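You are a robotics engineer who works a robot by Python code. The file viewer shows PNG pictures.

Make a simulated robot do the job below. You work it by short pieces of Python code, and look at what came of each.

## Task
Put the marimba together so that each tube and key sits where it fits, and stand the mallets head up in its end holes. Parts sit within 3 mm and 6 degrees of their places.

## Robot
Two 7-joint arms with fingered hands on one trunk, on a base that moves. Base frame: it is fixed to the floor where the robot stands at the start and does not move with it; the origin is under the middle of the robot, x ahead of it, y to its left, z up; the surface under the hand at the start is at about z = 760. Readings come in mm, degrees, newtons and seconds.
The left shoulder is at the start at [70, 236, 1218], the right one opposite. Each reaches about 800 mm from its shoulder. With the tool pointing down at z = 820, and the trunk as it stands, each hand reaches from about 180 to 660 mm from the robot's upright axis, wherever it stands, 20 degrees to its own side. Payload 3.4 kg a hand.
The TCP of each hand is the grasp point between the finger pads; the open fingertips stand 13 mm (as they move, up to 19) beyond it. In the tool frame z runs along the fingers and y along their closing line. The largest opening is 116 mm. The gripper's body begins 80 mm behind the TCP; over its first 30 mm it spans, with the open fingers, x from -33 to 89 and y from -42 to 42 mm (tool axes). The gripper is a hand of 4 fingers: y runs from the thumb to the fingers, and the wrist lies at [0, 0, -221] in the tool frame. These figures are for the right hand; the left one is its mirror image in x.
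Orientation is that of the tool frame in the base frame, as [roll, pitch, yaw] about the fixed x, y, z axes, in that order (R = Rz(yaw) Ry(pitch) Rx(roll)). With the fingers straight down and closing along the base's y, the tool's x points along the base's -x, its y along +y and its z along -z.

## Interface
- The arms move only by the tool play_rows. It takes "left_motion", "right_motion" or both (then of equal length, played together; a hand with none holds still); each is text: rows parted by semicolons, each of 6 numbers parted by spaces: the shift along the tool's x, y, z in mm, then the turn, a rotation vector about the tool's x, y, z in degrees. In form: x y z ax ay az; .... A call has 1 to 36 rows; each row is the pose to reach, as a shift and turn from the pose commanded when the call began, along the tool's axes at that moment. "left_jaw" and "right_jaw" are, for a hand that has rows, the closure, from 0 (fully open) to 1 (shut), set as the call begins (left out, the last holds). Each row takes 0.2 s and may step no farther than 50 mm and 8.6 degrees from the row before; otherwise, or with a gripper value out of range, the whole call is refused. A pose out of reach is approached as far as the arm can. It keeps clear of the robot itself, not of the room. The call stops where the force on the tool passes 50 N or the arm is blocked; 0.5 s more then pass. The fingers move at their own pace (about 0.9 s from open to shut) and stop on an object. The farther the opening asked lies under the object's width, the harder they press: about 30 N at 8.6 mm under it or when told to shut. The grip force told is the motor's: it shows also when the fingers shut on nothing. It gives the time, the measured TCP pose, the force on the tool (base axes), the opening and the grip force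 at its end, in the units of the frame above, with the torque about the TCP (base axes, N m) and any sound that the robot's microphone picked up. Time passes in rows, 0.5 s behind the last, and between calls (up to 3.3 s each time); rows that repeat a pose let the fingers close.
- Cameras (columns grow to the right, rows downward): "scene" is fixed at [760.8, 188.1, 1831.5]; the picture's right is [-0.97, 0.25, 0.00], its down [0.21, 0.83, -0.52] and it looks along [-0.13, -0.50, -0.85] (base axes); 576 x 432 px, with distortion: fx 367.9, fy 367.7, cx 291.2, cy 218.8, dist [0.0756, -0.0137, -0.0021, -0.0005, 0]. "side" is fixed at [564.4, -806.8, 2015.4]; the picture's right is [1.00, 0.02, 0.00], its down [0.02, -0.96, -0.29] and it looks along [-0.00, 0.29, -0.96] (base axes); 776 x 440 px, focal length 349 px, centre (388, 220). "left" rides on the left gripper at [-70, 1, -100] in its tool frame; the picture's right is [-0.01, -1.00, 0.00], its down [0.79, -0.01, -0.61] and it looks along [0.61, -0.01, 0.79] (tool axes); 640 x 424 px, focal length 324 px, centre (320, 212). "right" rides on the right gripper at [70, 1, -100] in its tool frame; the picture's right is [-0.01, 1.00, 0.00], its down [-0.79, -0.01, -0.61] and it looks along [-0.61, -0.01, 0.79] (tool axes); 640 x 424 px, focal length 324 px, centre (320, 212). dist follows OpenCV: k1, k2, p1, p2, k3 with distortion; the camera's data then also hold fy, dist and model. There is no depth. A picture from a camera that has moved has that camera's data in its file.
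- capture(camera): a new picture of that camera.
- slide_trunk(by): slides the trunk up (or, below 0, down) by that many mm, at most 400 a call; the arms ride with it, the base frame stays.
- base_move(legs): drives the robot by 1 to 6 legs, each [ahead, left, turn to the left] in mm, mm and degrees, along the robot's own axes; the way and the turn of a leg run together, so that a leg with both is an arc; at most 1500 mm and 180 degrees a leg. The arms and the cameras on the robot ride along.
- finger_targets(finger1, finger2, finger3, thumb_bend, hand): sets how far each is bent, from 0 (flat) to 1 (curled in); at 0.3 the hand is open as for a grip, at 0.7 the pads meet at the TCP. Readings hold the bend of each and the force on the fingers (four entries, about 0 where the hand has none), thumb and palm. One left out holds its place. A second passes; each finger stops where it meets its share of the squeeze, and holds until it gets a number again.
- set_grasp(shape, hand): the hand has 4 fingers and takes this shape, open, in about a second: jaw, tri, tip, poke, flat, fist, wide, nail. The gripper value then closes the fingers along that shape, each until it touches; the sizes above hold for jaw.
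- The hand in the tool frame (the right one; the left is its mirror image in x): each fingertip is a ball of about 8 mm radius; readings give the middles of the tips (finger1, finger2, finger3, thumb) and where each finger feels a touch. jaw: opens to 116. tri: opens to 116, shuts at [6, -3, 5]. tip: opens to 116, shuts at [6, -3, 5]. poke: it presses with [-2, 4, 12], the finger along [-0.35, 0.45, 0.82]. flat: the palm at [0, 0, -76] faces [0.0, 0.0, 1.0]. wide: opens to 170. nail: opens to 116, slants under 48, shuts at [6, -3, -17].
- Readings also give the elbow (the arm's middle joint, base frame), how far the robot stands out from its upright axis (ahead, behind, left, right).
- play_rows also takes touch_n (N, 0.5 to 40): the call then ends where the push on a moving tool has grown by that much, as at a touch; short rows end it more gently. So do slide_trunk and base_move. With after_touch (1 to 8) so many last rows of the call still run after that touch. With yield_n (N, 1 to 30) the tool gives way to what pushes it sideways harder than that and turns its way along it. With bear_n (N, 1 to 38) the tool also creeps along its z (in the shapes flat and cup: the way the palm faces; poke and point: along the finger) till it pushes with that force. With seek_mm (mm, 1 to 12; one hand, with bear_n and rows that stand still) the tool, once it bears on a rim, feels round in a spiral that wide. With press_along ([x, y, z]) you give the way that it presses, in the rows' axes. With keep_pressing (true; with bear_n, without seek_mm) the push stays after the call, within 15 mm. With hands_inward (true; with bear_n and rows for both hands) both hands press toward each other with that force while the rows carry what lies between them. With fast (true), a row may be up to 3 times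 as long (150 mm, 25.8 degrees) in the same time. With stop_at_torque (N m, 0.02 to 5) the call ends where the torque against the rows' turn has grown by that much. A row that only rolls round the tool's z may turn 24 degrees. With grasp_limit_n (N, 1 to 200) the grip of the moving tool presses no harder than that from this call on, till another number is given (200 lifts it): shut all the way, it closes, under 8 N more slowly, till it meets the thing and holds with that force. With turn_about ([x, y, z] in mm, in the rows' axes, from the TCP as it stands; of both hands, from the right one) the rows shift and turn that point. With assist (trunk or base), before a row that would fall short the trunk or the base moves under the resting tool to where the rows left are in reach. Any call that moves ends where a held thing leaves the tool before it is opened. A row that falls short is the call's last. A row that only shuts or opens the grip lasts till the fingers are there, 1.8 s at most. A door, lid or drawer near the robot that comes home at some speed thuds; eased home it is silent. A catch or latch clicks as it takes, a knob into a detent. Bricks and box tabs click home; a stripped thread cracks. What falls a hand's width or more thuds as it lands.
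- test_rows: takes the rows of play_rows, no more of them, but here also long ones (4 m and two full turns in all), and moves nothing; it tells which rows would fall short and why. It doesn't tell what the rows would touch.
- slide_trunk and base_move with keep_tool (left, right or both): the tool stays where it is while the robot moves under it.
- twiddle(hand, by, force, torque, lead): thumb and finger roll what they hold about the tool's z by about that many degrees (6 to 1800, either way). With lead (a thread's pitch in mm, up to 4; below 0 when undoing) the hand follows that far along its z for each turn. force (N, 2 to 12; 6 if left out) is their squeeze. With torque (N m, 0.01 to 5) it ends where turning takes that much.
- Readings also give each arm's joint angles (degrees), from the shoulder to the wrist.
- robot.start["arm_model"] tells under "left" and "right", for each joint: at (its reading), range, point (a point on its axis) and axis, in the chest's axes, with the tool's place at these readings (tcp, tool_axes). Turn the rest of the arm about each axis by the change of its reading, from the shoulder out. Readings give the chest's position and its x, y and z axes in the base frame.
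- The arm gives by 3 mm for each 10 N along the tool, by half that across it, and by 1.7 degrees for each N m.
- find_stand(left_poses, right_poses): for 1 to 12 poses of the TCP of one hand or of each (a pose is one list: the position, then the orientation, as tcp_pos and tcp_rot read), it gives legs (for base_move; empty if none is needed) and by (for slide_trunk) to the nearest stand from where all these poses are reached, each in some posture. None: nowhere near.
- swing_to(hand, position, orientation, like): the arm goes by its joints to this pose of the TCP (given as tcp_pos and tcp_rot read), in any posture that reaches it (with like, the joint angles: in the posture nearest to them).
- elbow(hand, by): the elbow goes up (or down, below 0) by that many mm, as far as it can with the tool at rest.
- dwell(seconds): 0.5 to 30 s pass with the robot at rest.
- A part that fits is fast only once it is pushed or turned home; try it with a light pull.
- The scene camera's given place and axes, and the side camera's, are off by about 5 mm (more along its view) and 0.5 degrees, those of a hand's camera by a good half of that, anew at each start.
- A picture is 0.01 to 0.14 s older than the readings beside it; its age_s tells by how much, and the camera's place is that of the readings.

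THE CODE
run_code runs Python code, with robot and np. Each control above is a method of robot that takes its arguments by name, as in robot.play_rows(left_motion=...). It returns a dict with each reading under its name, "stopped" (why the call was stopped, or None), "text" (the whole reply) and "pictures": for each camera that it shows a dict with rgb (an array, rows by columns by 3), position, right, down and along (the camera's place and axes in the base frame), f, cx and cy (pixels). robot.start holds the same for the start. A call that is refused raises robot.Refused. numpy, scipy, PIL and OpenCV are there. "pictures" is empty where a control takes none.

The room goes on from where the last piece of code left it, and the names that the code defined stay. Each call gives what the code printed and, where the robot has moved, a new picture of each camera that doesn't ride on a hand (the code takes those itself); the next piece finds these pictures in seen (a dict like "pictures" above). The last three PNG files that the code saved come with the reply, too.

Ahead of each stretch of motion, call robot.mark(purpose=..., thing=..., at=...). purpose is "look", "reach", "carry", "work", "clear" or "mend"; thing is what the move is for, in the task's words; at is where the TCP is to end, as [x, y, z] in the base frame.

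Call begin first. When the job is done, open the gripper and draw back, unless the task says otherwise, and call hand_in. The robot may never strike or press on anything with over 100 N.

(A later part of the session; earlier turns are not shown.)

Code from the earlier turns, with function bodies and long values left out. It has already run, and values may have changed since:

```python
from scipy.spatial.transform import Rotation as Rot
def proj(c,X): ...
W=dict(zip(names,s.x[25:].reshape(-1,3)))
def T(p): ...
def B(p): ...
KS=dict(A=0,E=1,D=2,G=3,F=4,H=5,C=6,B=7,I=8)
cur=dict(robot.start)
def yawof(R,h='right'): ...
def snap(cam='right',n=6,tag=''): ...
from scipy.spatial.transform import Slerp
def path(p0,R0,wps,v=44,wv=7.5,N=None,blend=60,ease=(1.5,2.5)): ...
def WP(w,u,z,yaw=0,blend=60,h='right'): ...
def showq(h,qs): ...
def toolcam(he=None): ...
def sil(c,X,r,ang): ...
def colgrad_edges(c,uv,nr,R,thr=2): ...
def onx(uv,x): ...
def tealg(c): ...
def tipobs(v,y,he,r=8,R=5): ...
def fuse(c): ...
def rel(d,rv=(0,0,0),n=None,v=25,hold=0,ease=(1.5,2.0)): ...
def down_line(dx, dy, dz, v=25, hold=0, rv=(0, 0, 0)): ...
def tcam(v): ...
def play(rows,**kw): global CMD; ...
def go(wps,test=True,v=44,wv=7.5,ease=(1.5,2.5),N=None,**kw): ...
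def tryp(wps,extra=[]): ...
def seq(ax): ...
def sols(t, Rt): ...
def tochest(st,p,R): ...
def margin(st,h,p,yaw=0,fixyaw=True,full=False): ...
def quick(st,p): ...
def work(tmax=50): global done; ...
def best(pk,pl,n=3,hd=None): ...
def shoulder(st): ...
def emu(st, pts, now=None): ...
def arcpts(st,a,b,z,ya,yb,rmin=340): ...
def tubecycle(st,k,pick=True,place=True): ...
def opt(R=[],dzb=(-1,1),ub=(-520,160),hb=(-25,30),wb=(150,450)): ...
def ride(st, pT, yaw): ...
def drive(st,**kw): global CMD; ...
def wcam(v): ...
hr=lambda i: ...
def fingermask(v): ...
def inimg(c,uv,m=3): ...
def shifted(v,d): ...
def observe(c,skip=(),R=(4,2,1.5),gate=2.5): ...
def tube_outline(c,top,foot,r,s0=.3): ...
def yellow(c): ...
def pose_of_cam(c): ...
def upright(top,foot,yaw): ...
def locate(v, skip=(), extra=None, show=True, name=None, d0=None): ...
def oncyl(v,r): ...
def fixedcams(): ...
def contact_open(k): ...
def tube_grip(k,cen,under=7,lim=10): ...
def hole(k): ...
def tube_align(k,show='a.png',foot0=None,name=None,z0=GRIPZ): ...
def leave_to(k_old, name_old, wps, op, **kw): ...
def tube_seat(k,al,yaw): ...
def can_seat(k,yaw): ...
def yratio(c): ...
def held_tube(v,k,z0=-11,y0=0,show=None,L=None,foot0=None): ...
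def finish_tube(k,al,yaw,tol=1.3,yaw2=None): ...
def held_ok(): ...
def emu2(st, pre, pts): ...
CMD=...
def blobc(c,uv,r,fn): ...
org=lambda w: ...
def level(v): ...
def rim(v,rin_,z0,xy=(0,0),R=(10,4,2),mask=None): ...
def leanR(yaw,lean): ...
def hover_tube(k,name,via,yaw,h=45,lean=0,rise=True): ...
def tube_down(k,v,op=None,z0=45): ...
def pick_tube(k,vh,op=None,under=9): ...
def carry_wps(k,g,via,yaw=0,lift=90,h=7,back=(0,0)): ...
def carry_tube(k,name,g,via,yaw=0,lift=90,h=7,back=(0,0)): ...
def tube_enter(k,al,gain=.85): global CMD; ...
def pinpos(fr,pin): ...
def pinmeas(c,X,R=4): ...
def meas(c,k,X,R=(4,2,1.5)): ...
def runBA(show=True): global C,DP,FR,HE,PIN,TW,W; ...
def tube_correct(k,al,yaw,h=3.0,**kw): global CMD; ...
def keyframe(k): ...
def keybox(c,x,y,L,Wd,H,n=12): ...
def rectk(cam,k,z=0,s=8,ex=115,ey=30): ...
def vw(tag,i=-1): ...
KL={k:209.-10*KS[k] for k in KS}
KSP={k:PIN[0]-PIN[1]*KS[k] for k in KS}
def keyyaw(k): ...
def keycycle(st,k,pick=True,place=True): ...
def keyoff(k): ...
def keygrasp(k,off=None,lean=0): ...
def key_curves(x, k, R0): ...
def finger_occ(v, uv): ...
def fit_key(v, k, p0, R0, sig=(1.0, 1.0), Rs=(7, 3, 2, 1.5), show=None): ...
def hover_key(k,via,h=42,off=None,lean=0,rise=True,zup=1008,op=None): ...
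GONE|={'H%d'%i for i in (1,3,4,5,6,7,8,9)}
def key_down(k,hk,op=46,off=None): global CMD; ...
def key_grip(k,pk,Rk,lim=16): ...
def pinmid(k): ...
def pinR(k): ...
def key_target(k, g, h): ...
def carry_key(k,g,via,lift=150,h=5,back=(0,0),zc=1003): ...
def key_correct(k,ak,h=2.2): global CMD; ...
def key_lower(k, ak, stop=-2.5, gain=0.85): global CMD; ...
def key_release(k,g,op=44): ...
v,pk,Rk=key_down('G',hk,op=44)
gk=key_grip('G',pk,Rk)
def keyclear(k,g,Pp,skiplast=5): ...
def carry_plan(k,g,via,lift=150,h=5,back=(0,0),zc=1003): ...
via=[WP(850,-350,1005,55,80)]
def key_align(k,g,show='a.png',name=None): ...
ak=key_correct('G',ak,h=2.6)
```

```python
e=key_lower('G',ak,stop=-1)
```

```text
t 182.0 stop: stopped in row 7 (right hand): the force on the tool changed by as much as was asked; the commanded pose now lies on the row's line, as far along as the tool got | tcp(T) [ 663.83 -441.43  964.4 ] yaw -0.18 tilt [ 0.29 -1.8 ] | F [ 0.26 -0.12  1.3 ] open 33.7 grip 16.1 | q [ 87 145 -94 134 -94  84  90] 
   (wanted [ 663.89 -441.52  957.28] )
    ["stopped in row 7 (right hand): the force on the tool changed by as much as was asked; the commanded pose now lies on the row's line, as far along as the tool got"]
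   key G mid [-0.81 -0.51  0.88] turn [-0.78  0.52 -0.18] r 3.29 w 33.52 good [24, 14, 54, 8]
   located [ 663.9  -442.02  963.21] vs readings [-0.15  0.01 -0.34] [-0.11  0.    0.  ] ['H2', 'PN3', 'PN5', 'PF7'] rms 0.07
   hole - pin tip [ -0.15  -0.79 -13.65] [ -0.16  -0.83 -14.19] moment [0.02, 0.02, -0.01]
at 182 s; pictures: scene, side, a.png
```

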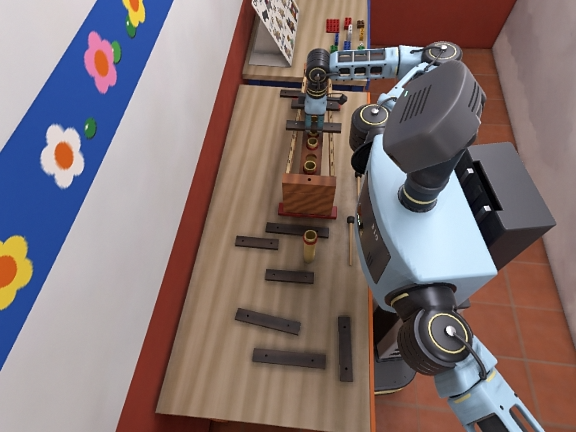

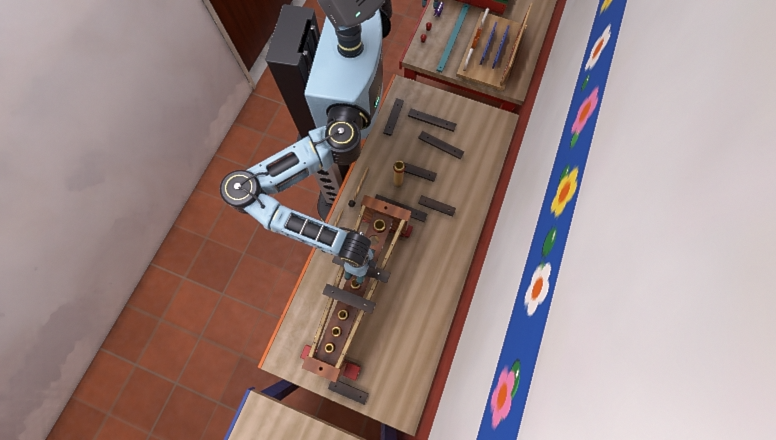

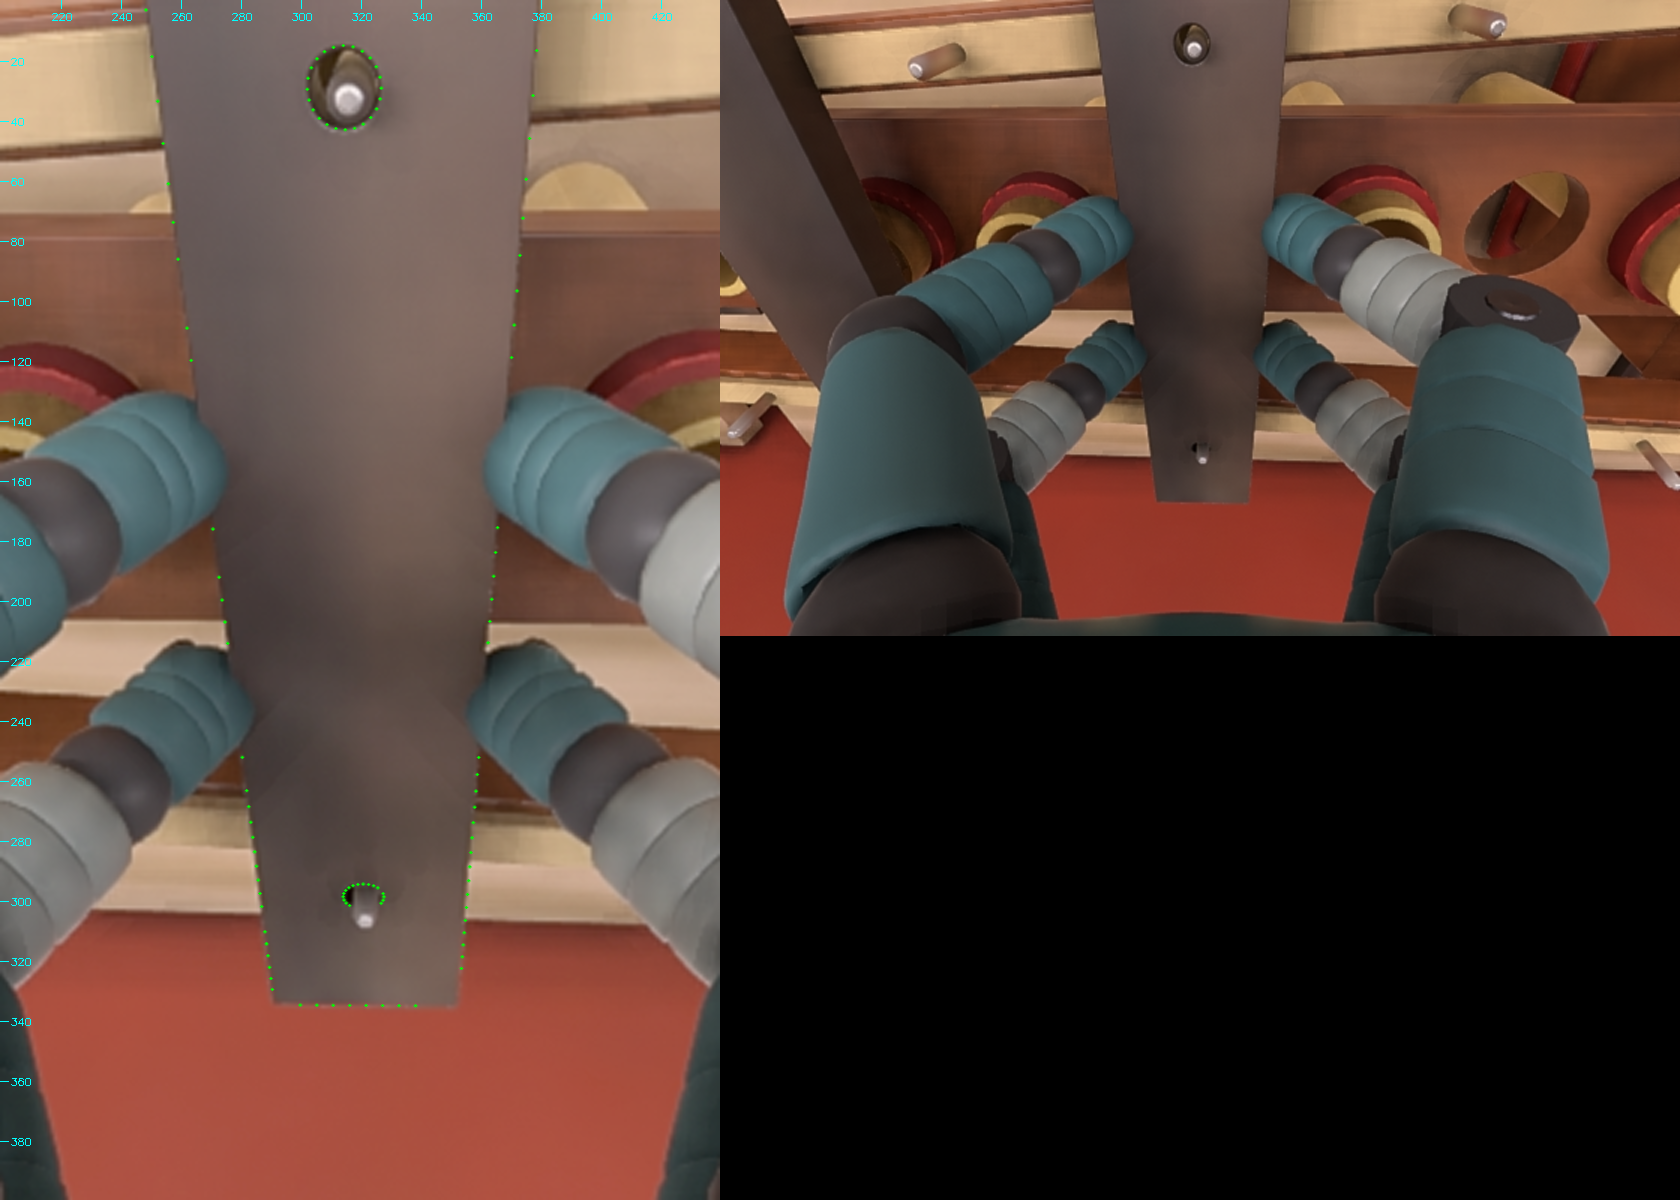

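```python
key_release('G',ak,op=44)
GONE.update({'PN4','PF4','PN6','PF6'})
pg,Rg=keygrasp('B'); q=T(pg); p=T(CMD[0])
via=[WP(790,-350,1012,0,90),WP(835,-170,1000,0,70)]
wps=[(B([p[0],p[1],1012]),CMD[1],45)]+via+[(B([q[0],q[1],q[2]+42+70]),Rg,50),(B([q[0],q[1],q[2]+42]),Rg)]
t=tryp(wps,[(pg,Rg)]); print(t)
Pp=path(CMD[0],CMD[1],wps); print(np.array([np.r_[T(a),yawof(b)] for a,b in Pp]).round(0))
```

```text
t 183.3 stop: None | tcp(T) [ 663.77 -441.56  964.1 ] yaw -0.08 tilt [ 0.2 -2. ] | F [0.4  0.36 0.9 ] open 43.4 grip 0.1 | q [ 87 145 -94 134 -94  84  90] 
   read - commanded [-0.13  0.46  0.89] [-0.03  0.06  0.1 ]
   key G mid [-0.92 -0.5   0.93] turn [-1.74  0.4  -0.14] r 3.31 w 33.63 good [24, 11, 79, 8]
   located [ 663.89 -442.18  962.81] vs readings [-0.08 -0.   -0.41] [-0.05  0.02 -0.07] ['H2', 'PN3', 'PF3', 'PN5', 'PF7'] rms 0.09
   released: hole - pin tip [ -0.06  -0.73 -14.14] [ -0.06  -0.88 -14.59] [0.1, 0.0, 0.0, 0.0, 0.0, 0.0]
(16, 'every row is in reach')
[[ 664. -442.  977.   -0.]
 [ 684. -427. 1009.   -0.]
 [ 718. -402. 1012.   -0.]
 [ 751. -375. 1012.   -0.]
 [ 778. -342. 1011.   -0.]
 [ 798. -305. 1009.   -0.]
 [ 811. -264. 1006.   -0.]
 [ 821. -223. 1003.   -0.]
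 [ 828. -184.  990.   -0.]
 [ 830. -151.  963.   -0.]
 [ 826. -127.  928.   -1.]
 [ 823. -109.  890.   -1.]
 [ 821. -101.  848.   -1.]
 [ 821. -101.  822.   -1.]
 [ 821. -101.  814.   -1.]]
at 183 s; pictures: scene, side, a.png
```

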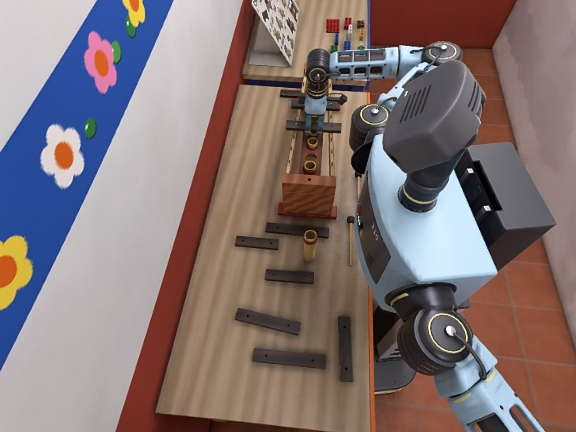

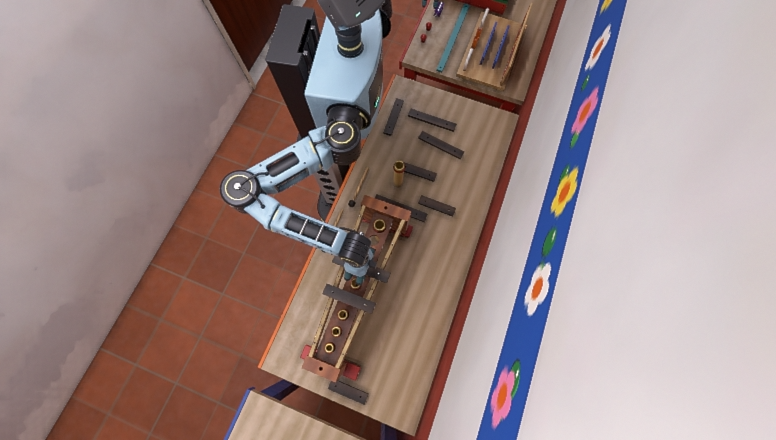

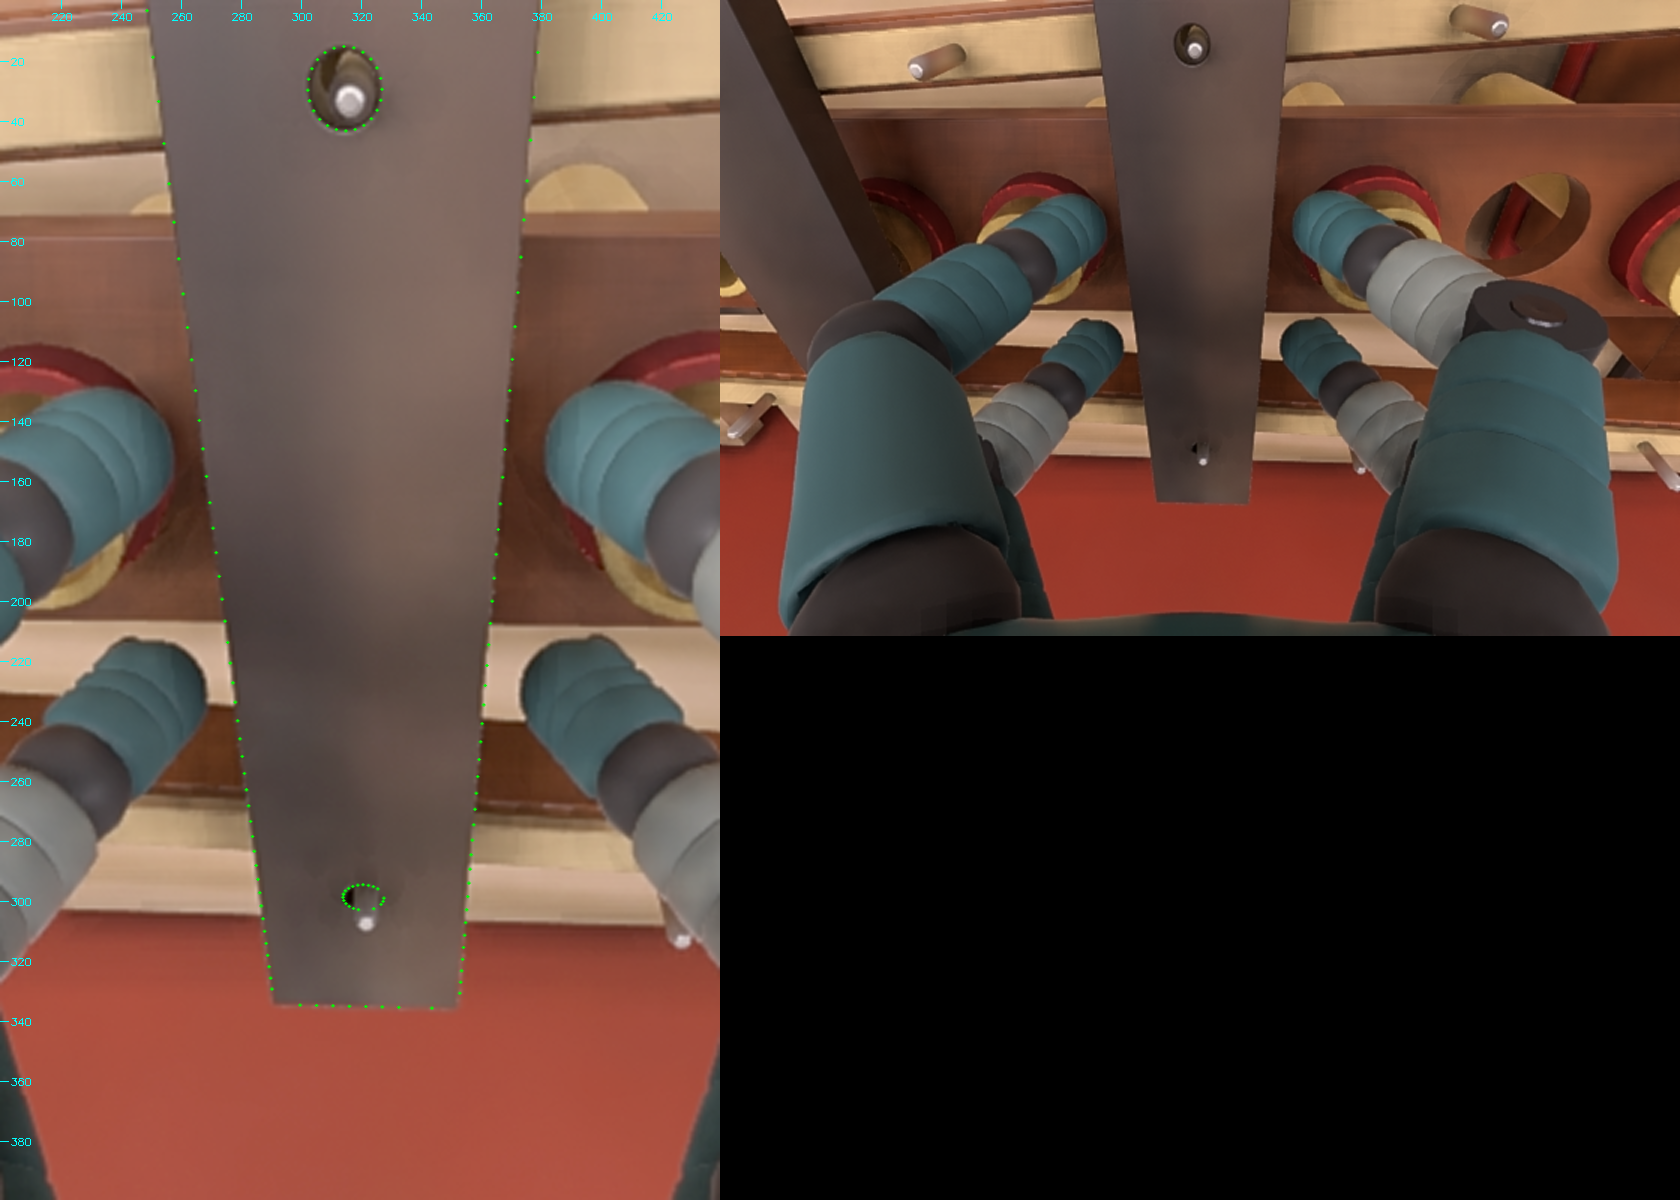

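```python
hk=hover_key('B',via)
```

```text
t 187.4 stop: None | tcp(T) [820.38 -97.78 813.9 ] yaw -1.08 tilt [ 0.1 -0. ] | F [-0.42  0.59  0.4 ] open 43.9 grip 0.1 | q [  68   58  -98  118 -114   72  167] 
   read - commanded [-0.42  2.91  0.  ] [-0.   -0.1   0.06]
   located [820.03 -99.48 813.44] vs readings [-0.12 -0.81 -0.1 ] [-0.01  0.   -0.01] ['KB1'] rms 0.04
   key B mid [-0.88 -1.13 41.39] turn [-0.01  0.12  0.12] r 3.04 w 33.73 good [23, 22, 96, 9]
   map [-0.76 -1.2  41.55] elbow [ 723.37 -371.02 1136.8 ]
at 187 s; pictures: scene, side, a.png
```

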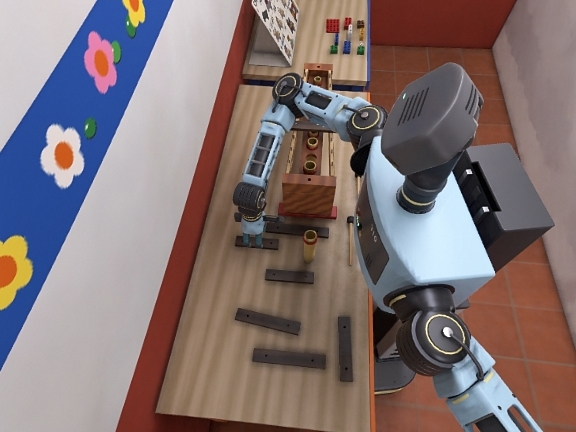

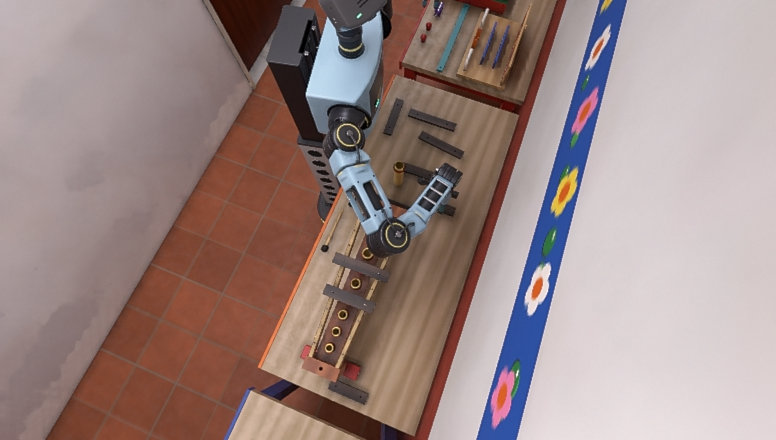

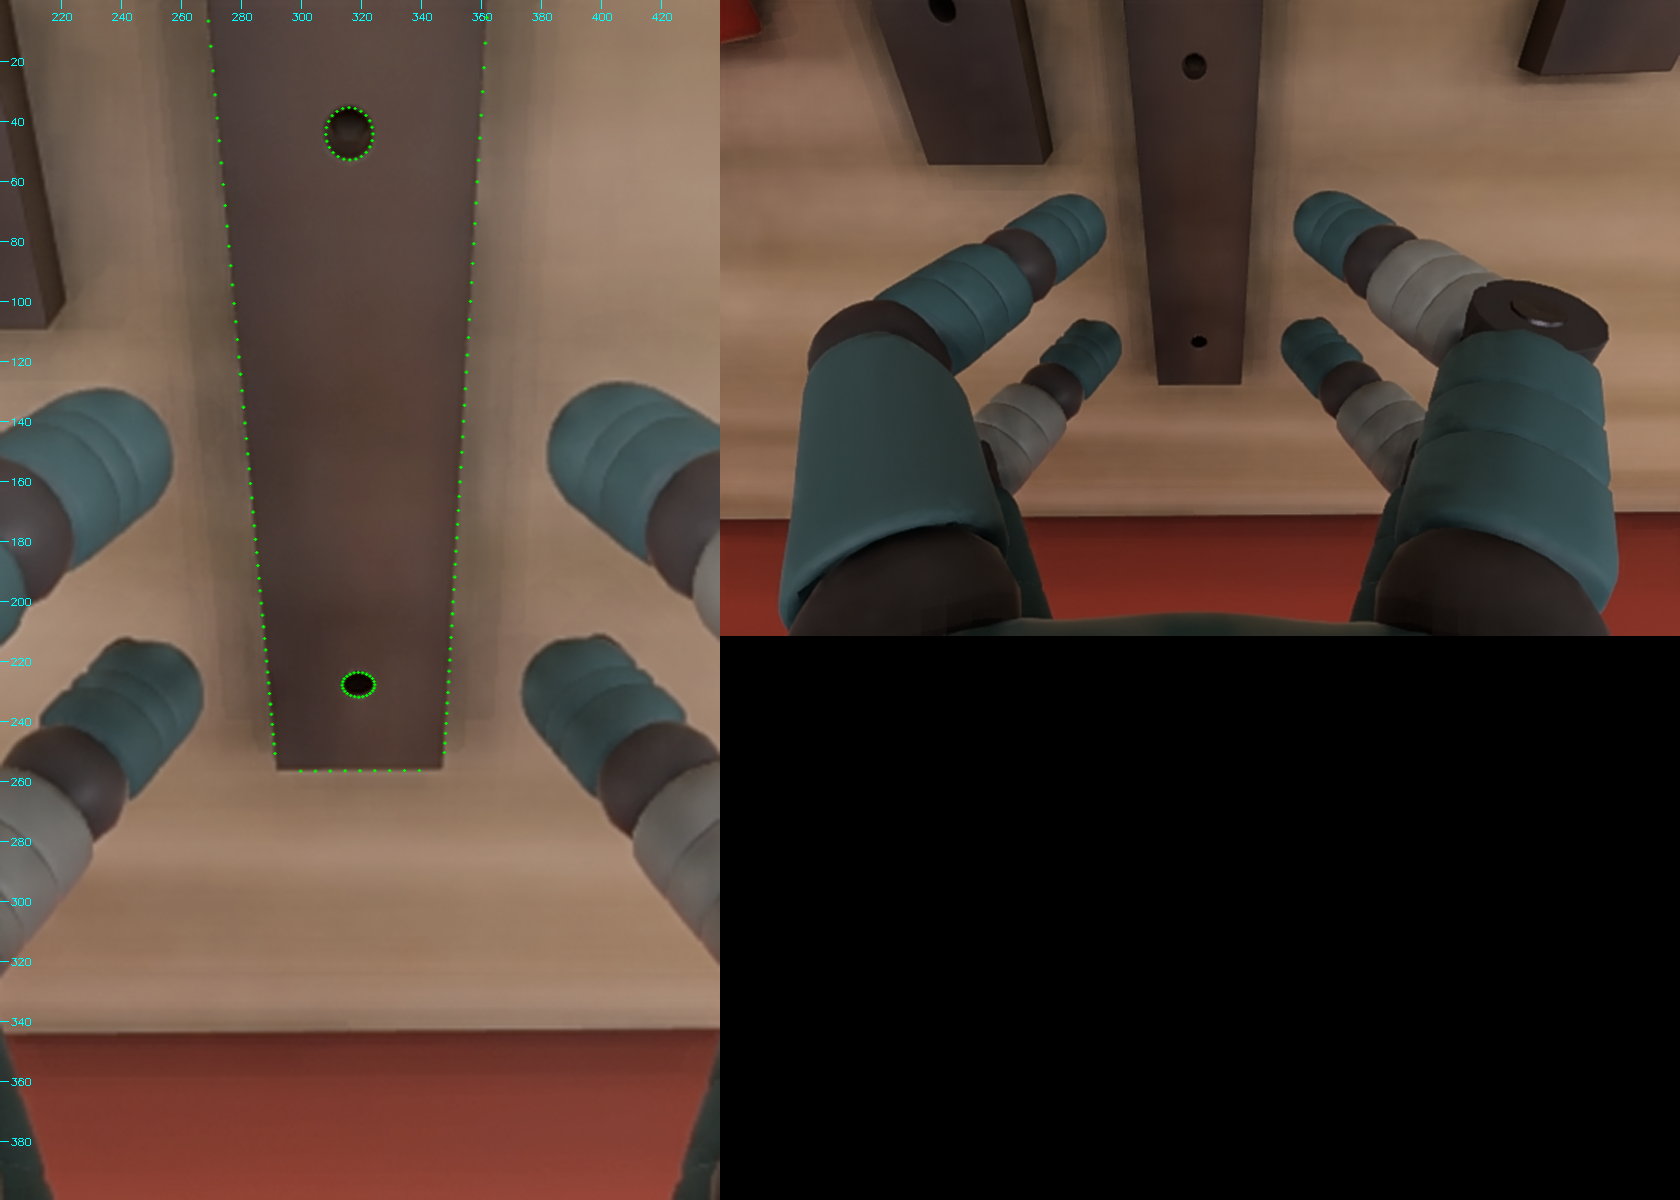

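```python
v,pk,Rk=key_down('B',hk,op=44)
if abs(pk[1])<2.5 and 0<pk[2]<3.5:
    gk=key_grip('B',pk,Rk)
    via=[WP(845,-200,1005,0,70),WP(790,-420,1005,0,120)]
    carry_plan('B',gk,via,lift=150,back=(10,0))
```

```text
t 190.5 stop: stopped in row 11 (right hand): the force on the tool changed by as much as was asked; the commanded pose now lies on the row's line, as far along as the tool got | tcp(T) [820.13 -97.97 773.9 ] yaw -1.08 tilt [0.1 0.1] | F [-0.02 -0.54  1.6 ] open 44.0 grip 0.1 | q [  64   55 -100  113 -118   68  167] 
   (wanted [ 820.92 -100.63  772.05] )
    ["stopped in row 11 (right hand): the force on the tool changed by as much as was asked; the commanded pose now lies on the row's line, as far along as the tool got"]
   key B mid [-0.15 -0.97  1.32] turn [0.11 0.36 0.17] r 3.09 w 33.60 good [22, 24, 90, 9]
    [0.2, 0.7, 0.5, 0.0, 0.1, 0.0]
t 191.3 stop: None | tcp(T) [819.21 -99.26 773.3 ] yaw -1.08 tilt [ 0.1 -0. ] | F [ 0.03  0.22 -1.1 ] open 33.8 grip 15.9 | q [  64   55 -100  113 -118   68  167] 
   read - commanded [-0.92 -1.29 -0.6 ] [-0.1  0.  -0. ]
    [13.0, 12.7, 13.2, 0.0, 12.8, 0.0] [[19.4, 22.2, 4.1], [-18.5, 22.2, 4.3], [-19.2, -21.9, 4.4], [17.4, -22.8, 3.1]] [[18.6, 16.6, 2.9], [-19.3, 16.5, 3.3], [-18.3, -16.9, 4.0], [18.0, -17.7, 3.6]]
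   key B mid [-0.41  0.01  0.35] turn [ 0.39  0.57 -0.34] r 3.07 w 33.56 good [23, 17, 70, 9]
[[ 821.  -98.  782.   -1.  120.   96.   81.  771.]
 [ 822.  -98.  808.   -1.  118.   96.   83.  797.]
 [ 825.  -98.  851.   -1.  116.   96.   86.  840.]
 [ 828. -102.  893.   -1.  112.   91.   90.  882.]
 [ 833. -119.  932.   -1.  108.   75.   98.  921.]
 [ 837. -147.  963.   -1.  104.   46.  120.  952.]
 [ 840. -183.  986.   -0.  101.   14.  150.  975.]
 [ 837. -223. 1000.   -0.  104.   24.  180.  989.]
 [ 829. -265. 1005.   -0.  112.   28.  210.  994.]
 [ 818. -306. 1005.   -0.  123.   28.  240.  994.]
 [ 807. -347. 1005.   -0.  134.   28.  273.  994.]
 [ 794. -388. 1005.   -0.  147.   28.  307.  994.]
 [ 778. -428. 1005.   -0.  163.   27.  341.  994.]
 [ 761. -467. 1005.   -0.  180.   27.  377.  994.]
 [ 742. -505. 1004.   -0.  199.   27.  412.  993.]
 [ 721. -542. 1004.   -0.  220.   26.  448.  993.]
 [ 700. -579. 1004.   -0.  241.   26.  485.  993.]
 [ 681. -612. 1003.   -0.  260.   26.  517.  993.]
 [ 669. -635. 1000.   -0.  273.   23.  539.  990.]
 [ 665. -642.  987.   -0.  277.   10.  544.  977.]
 [ 664. -642.  982.   -0.  277.    4.  544.  971.]]
at 191 s; pictures: scene, side, a.png, b.png
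```

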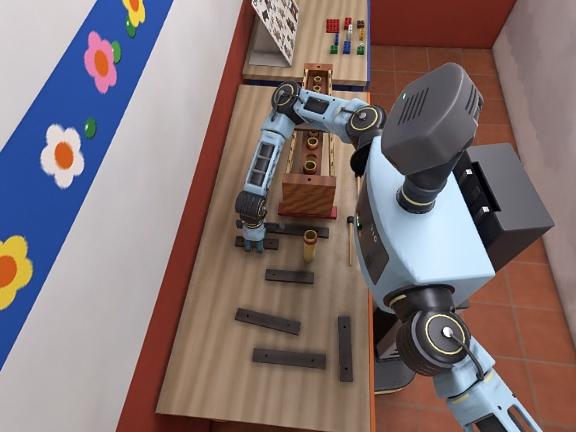

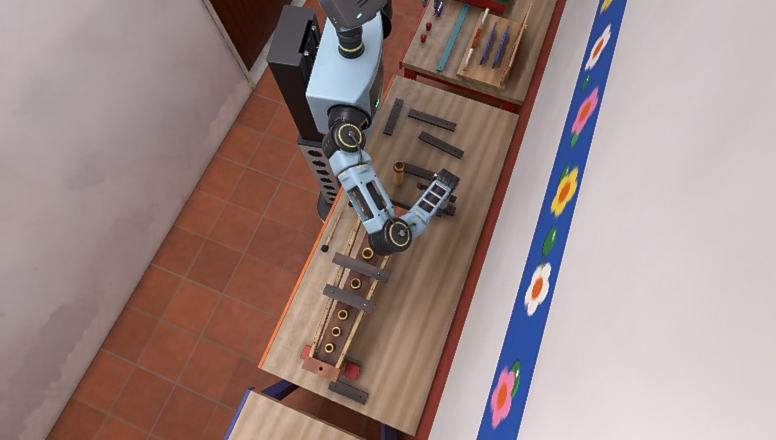

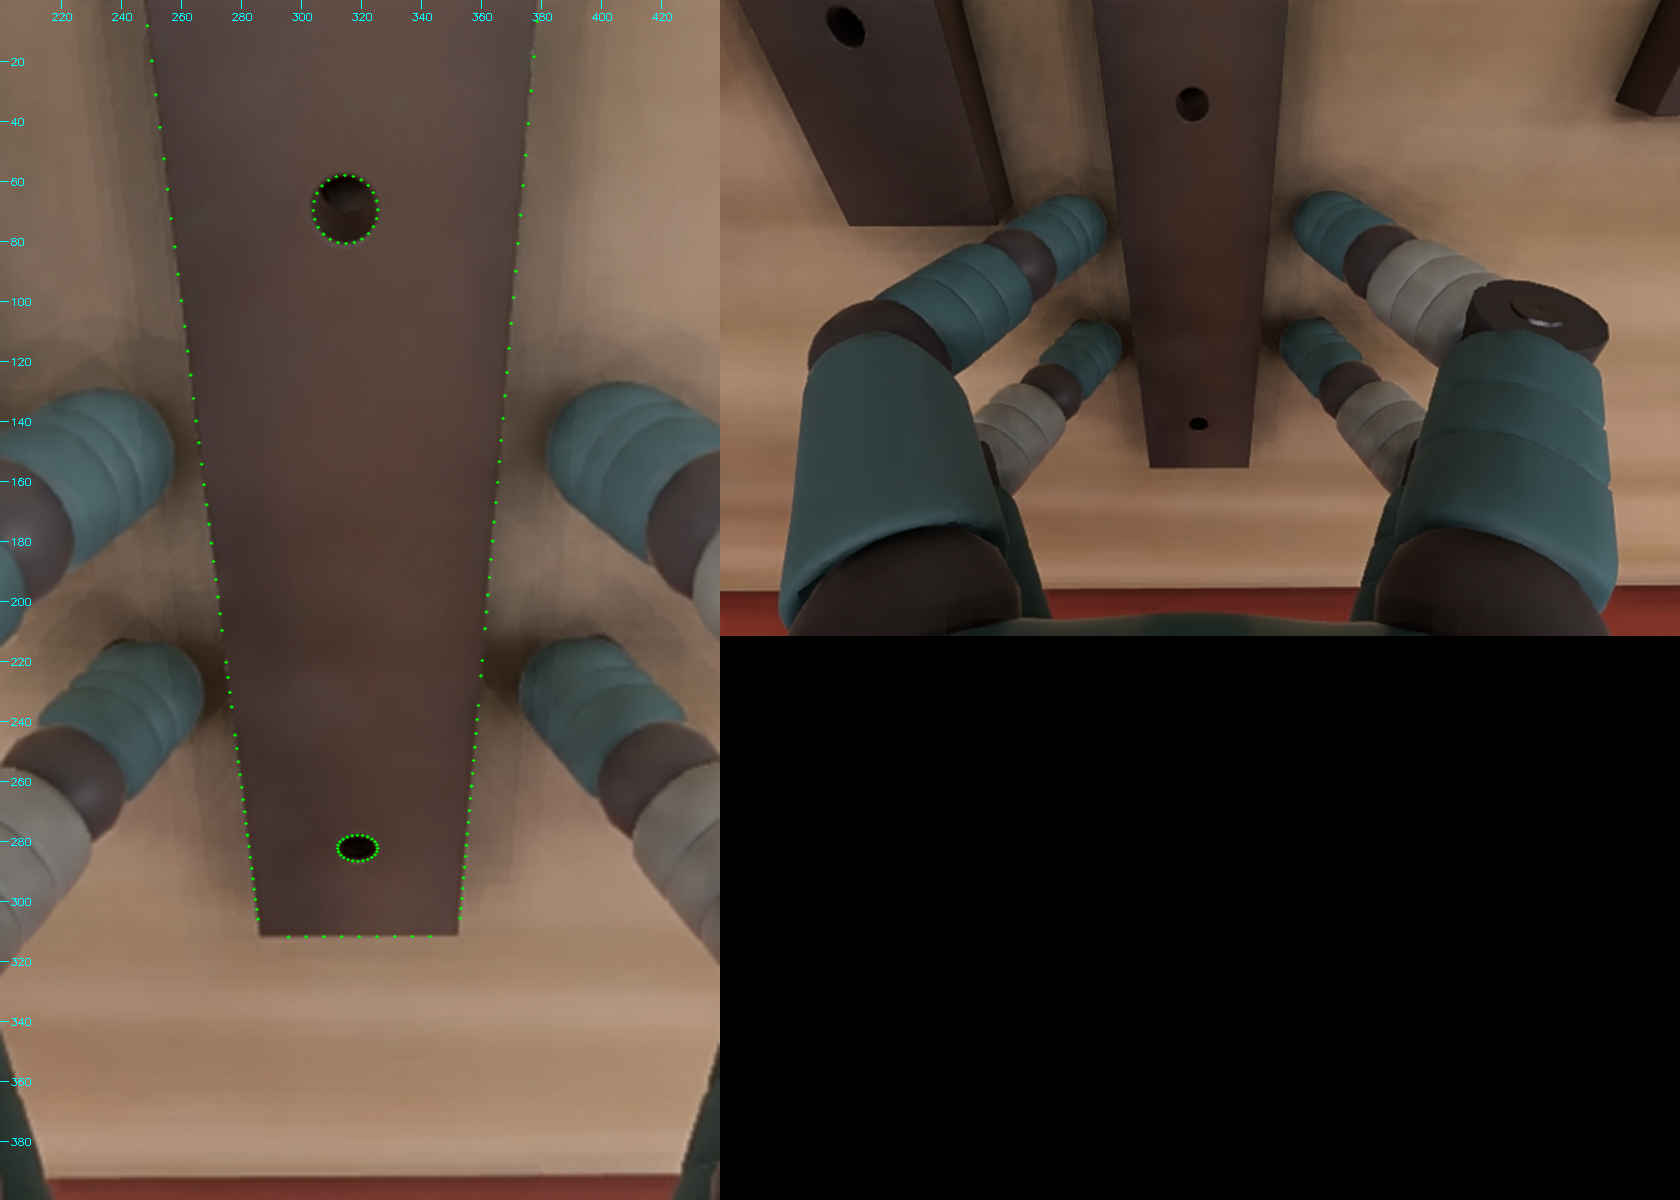

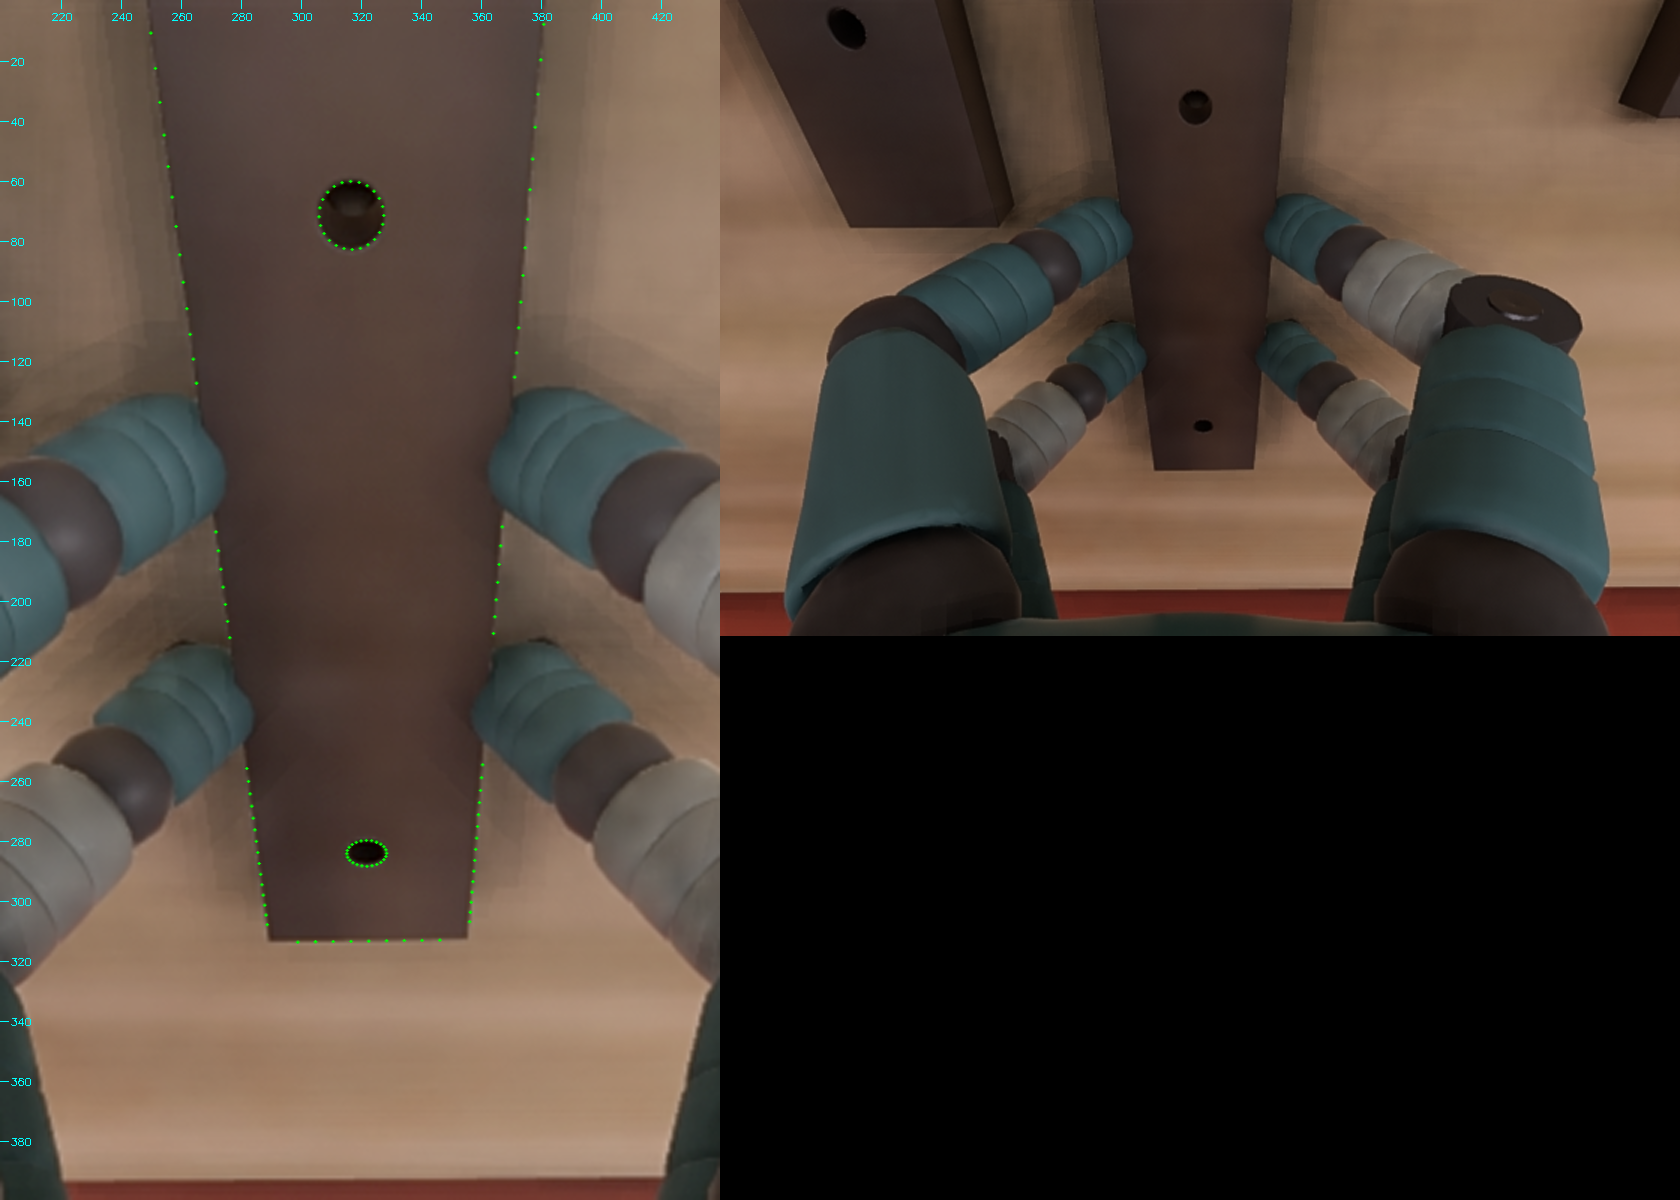

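```python
ak=carry_key('B',gk,via,lift=175,back=(10,0))
```

```text
(22, 'every row is in reach')
t 196.8 stop: None | tcp(T) [ 663.16 -644.68  980.1 ] yaw -0.38 tilt [0.4 0.6] | F [-0.05  1.04 -0.6 ] open 33.7 grip 16.1 | q [ 86 128 -89  81 -87  88  54] 
   read - commanded [-1.27 -2.8  -1.53] [ 0.21  0.17 -0.05]
   key B mid [-0.68  0.01  0.16] turn [ 0.4   0.79 -0.33] r 3.19 w 33.46 good [24, 15, 65, 9]
   holes moved by px [ 0.04  1.35 -0.03  0.4 ]
   located [ 663.7  -644.72  980.07] vs readings [0.41 0.04 0.15] [ 0.04 -0.01  0.01] ['E2', 'PF5', 'PN7', 'PN9'] rms 0.10
   hole - pin tip: near [-0.53 -2.82  3.97] far [-0.53 -2.79  3.31] fingers [12.9, 12.8, 13.0, 0.0, 12.6, 0.0]
at 197 s; pictures: scene, side, a.png
```

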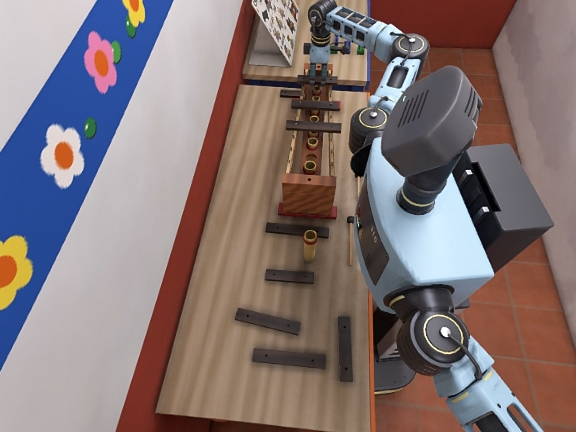

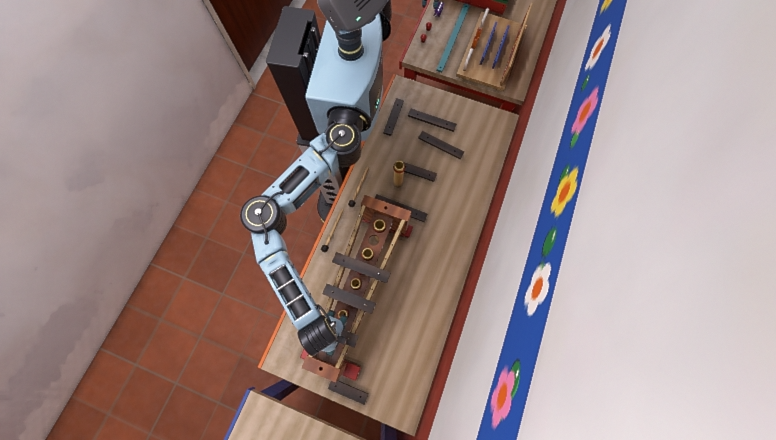

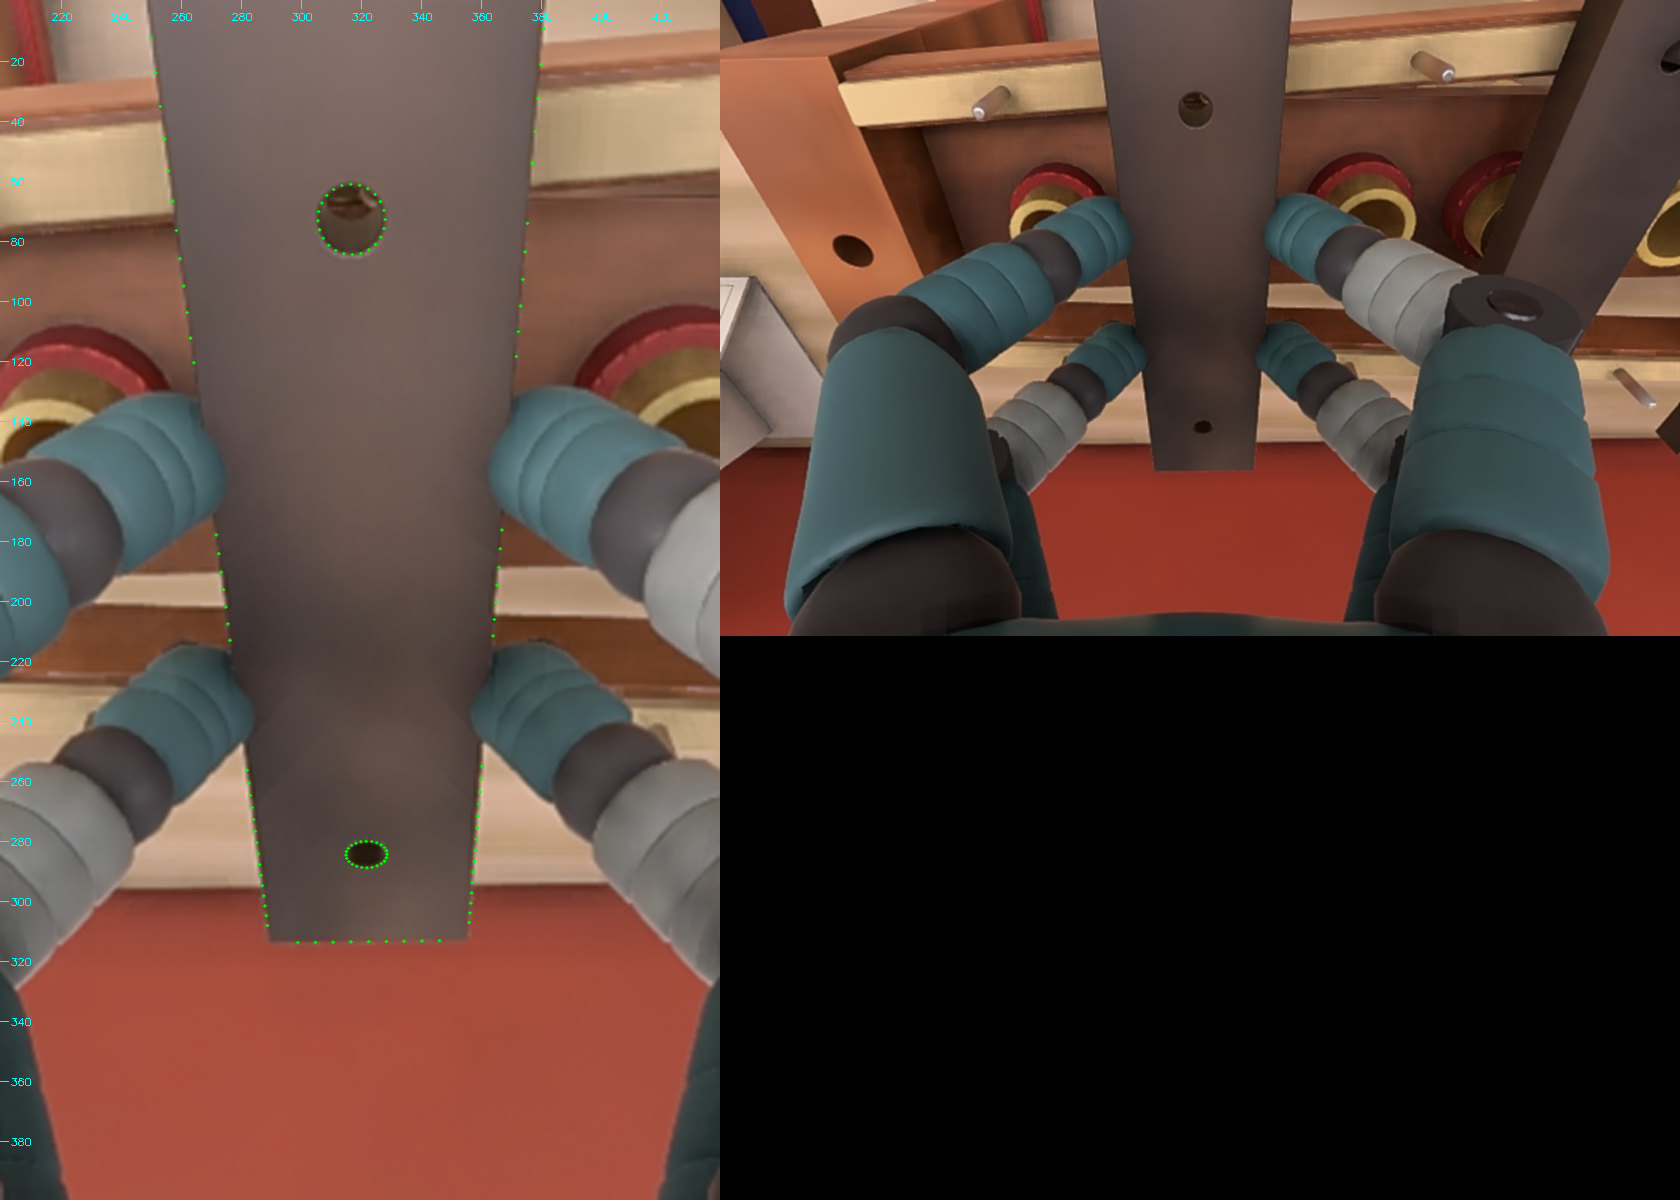

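```python
ak=key_correct('B',ak,h=2.6)
if np.abs(ak['e'][:,:2]).max()<1.0: e=key_lower('B',ak,stop=1)
```

```text
t 197.4 stop: None | tcp(T) [ 664.65 -642.02  978.  ] yaw -0.38 tilt [0.9  0.19] | F [ 1.61 -0.06 -0.7 ] open 33.7 grip 16.3 | q [ 86 128 -89  82 -87  88  55] 
   read - commanded [ 0.49 -0.14 -1.03] [-0.2  -0.1  -0.07]
   key B mid [-0.59  0.01 -0.1 ] turn [ 0.37  0.94 -0.31] r 3.16 w 33.36 good [23, 16, 64, 9]
   holes moved by px [ 0.05  1.41 -0.05  0.52]
   located [ 664.54 -643.01  978.7 ] vs readings [-0.72 -0.43  0.52] [ 0.06 -0.04  0.06] ['E2', 'PF5', 'PN7', 'PN9'] rms 0.11
   hole - pin tip: near [ 0.28 -1.23  2.57] far [ 0.28 -1.1   2.5 ] fingers [12.9, 12.7, 13.0, 0.1, 12.8, 0.1]
at 197 s; pictures: scene, side, a.png
```

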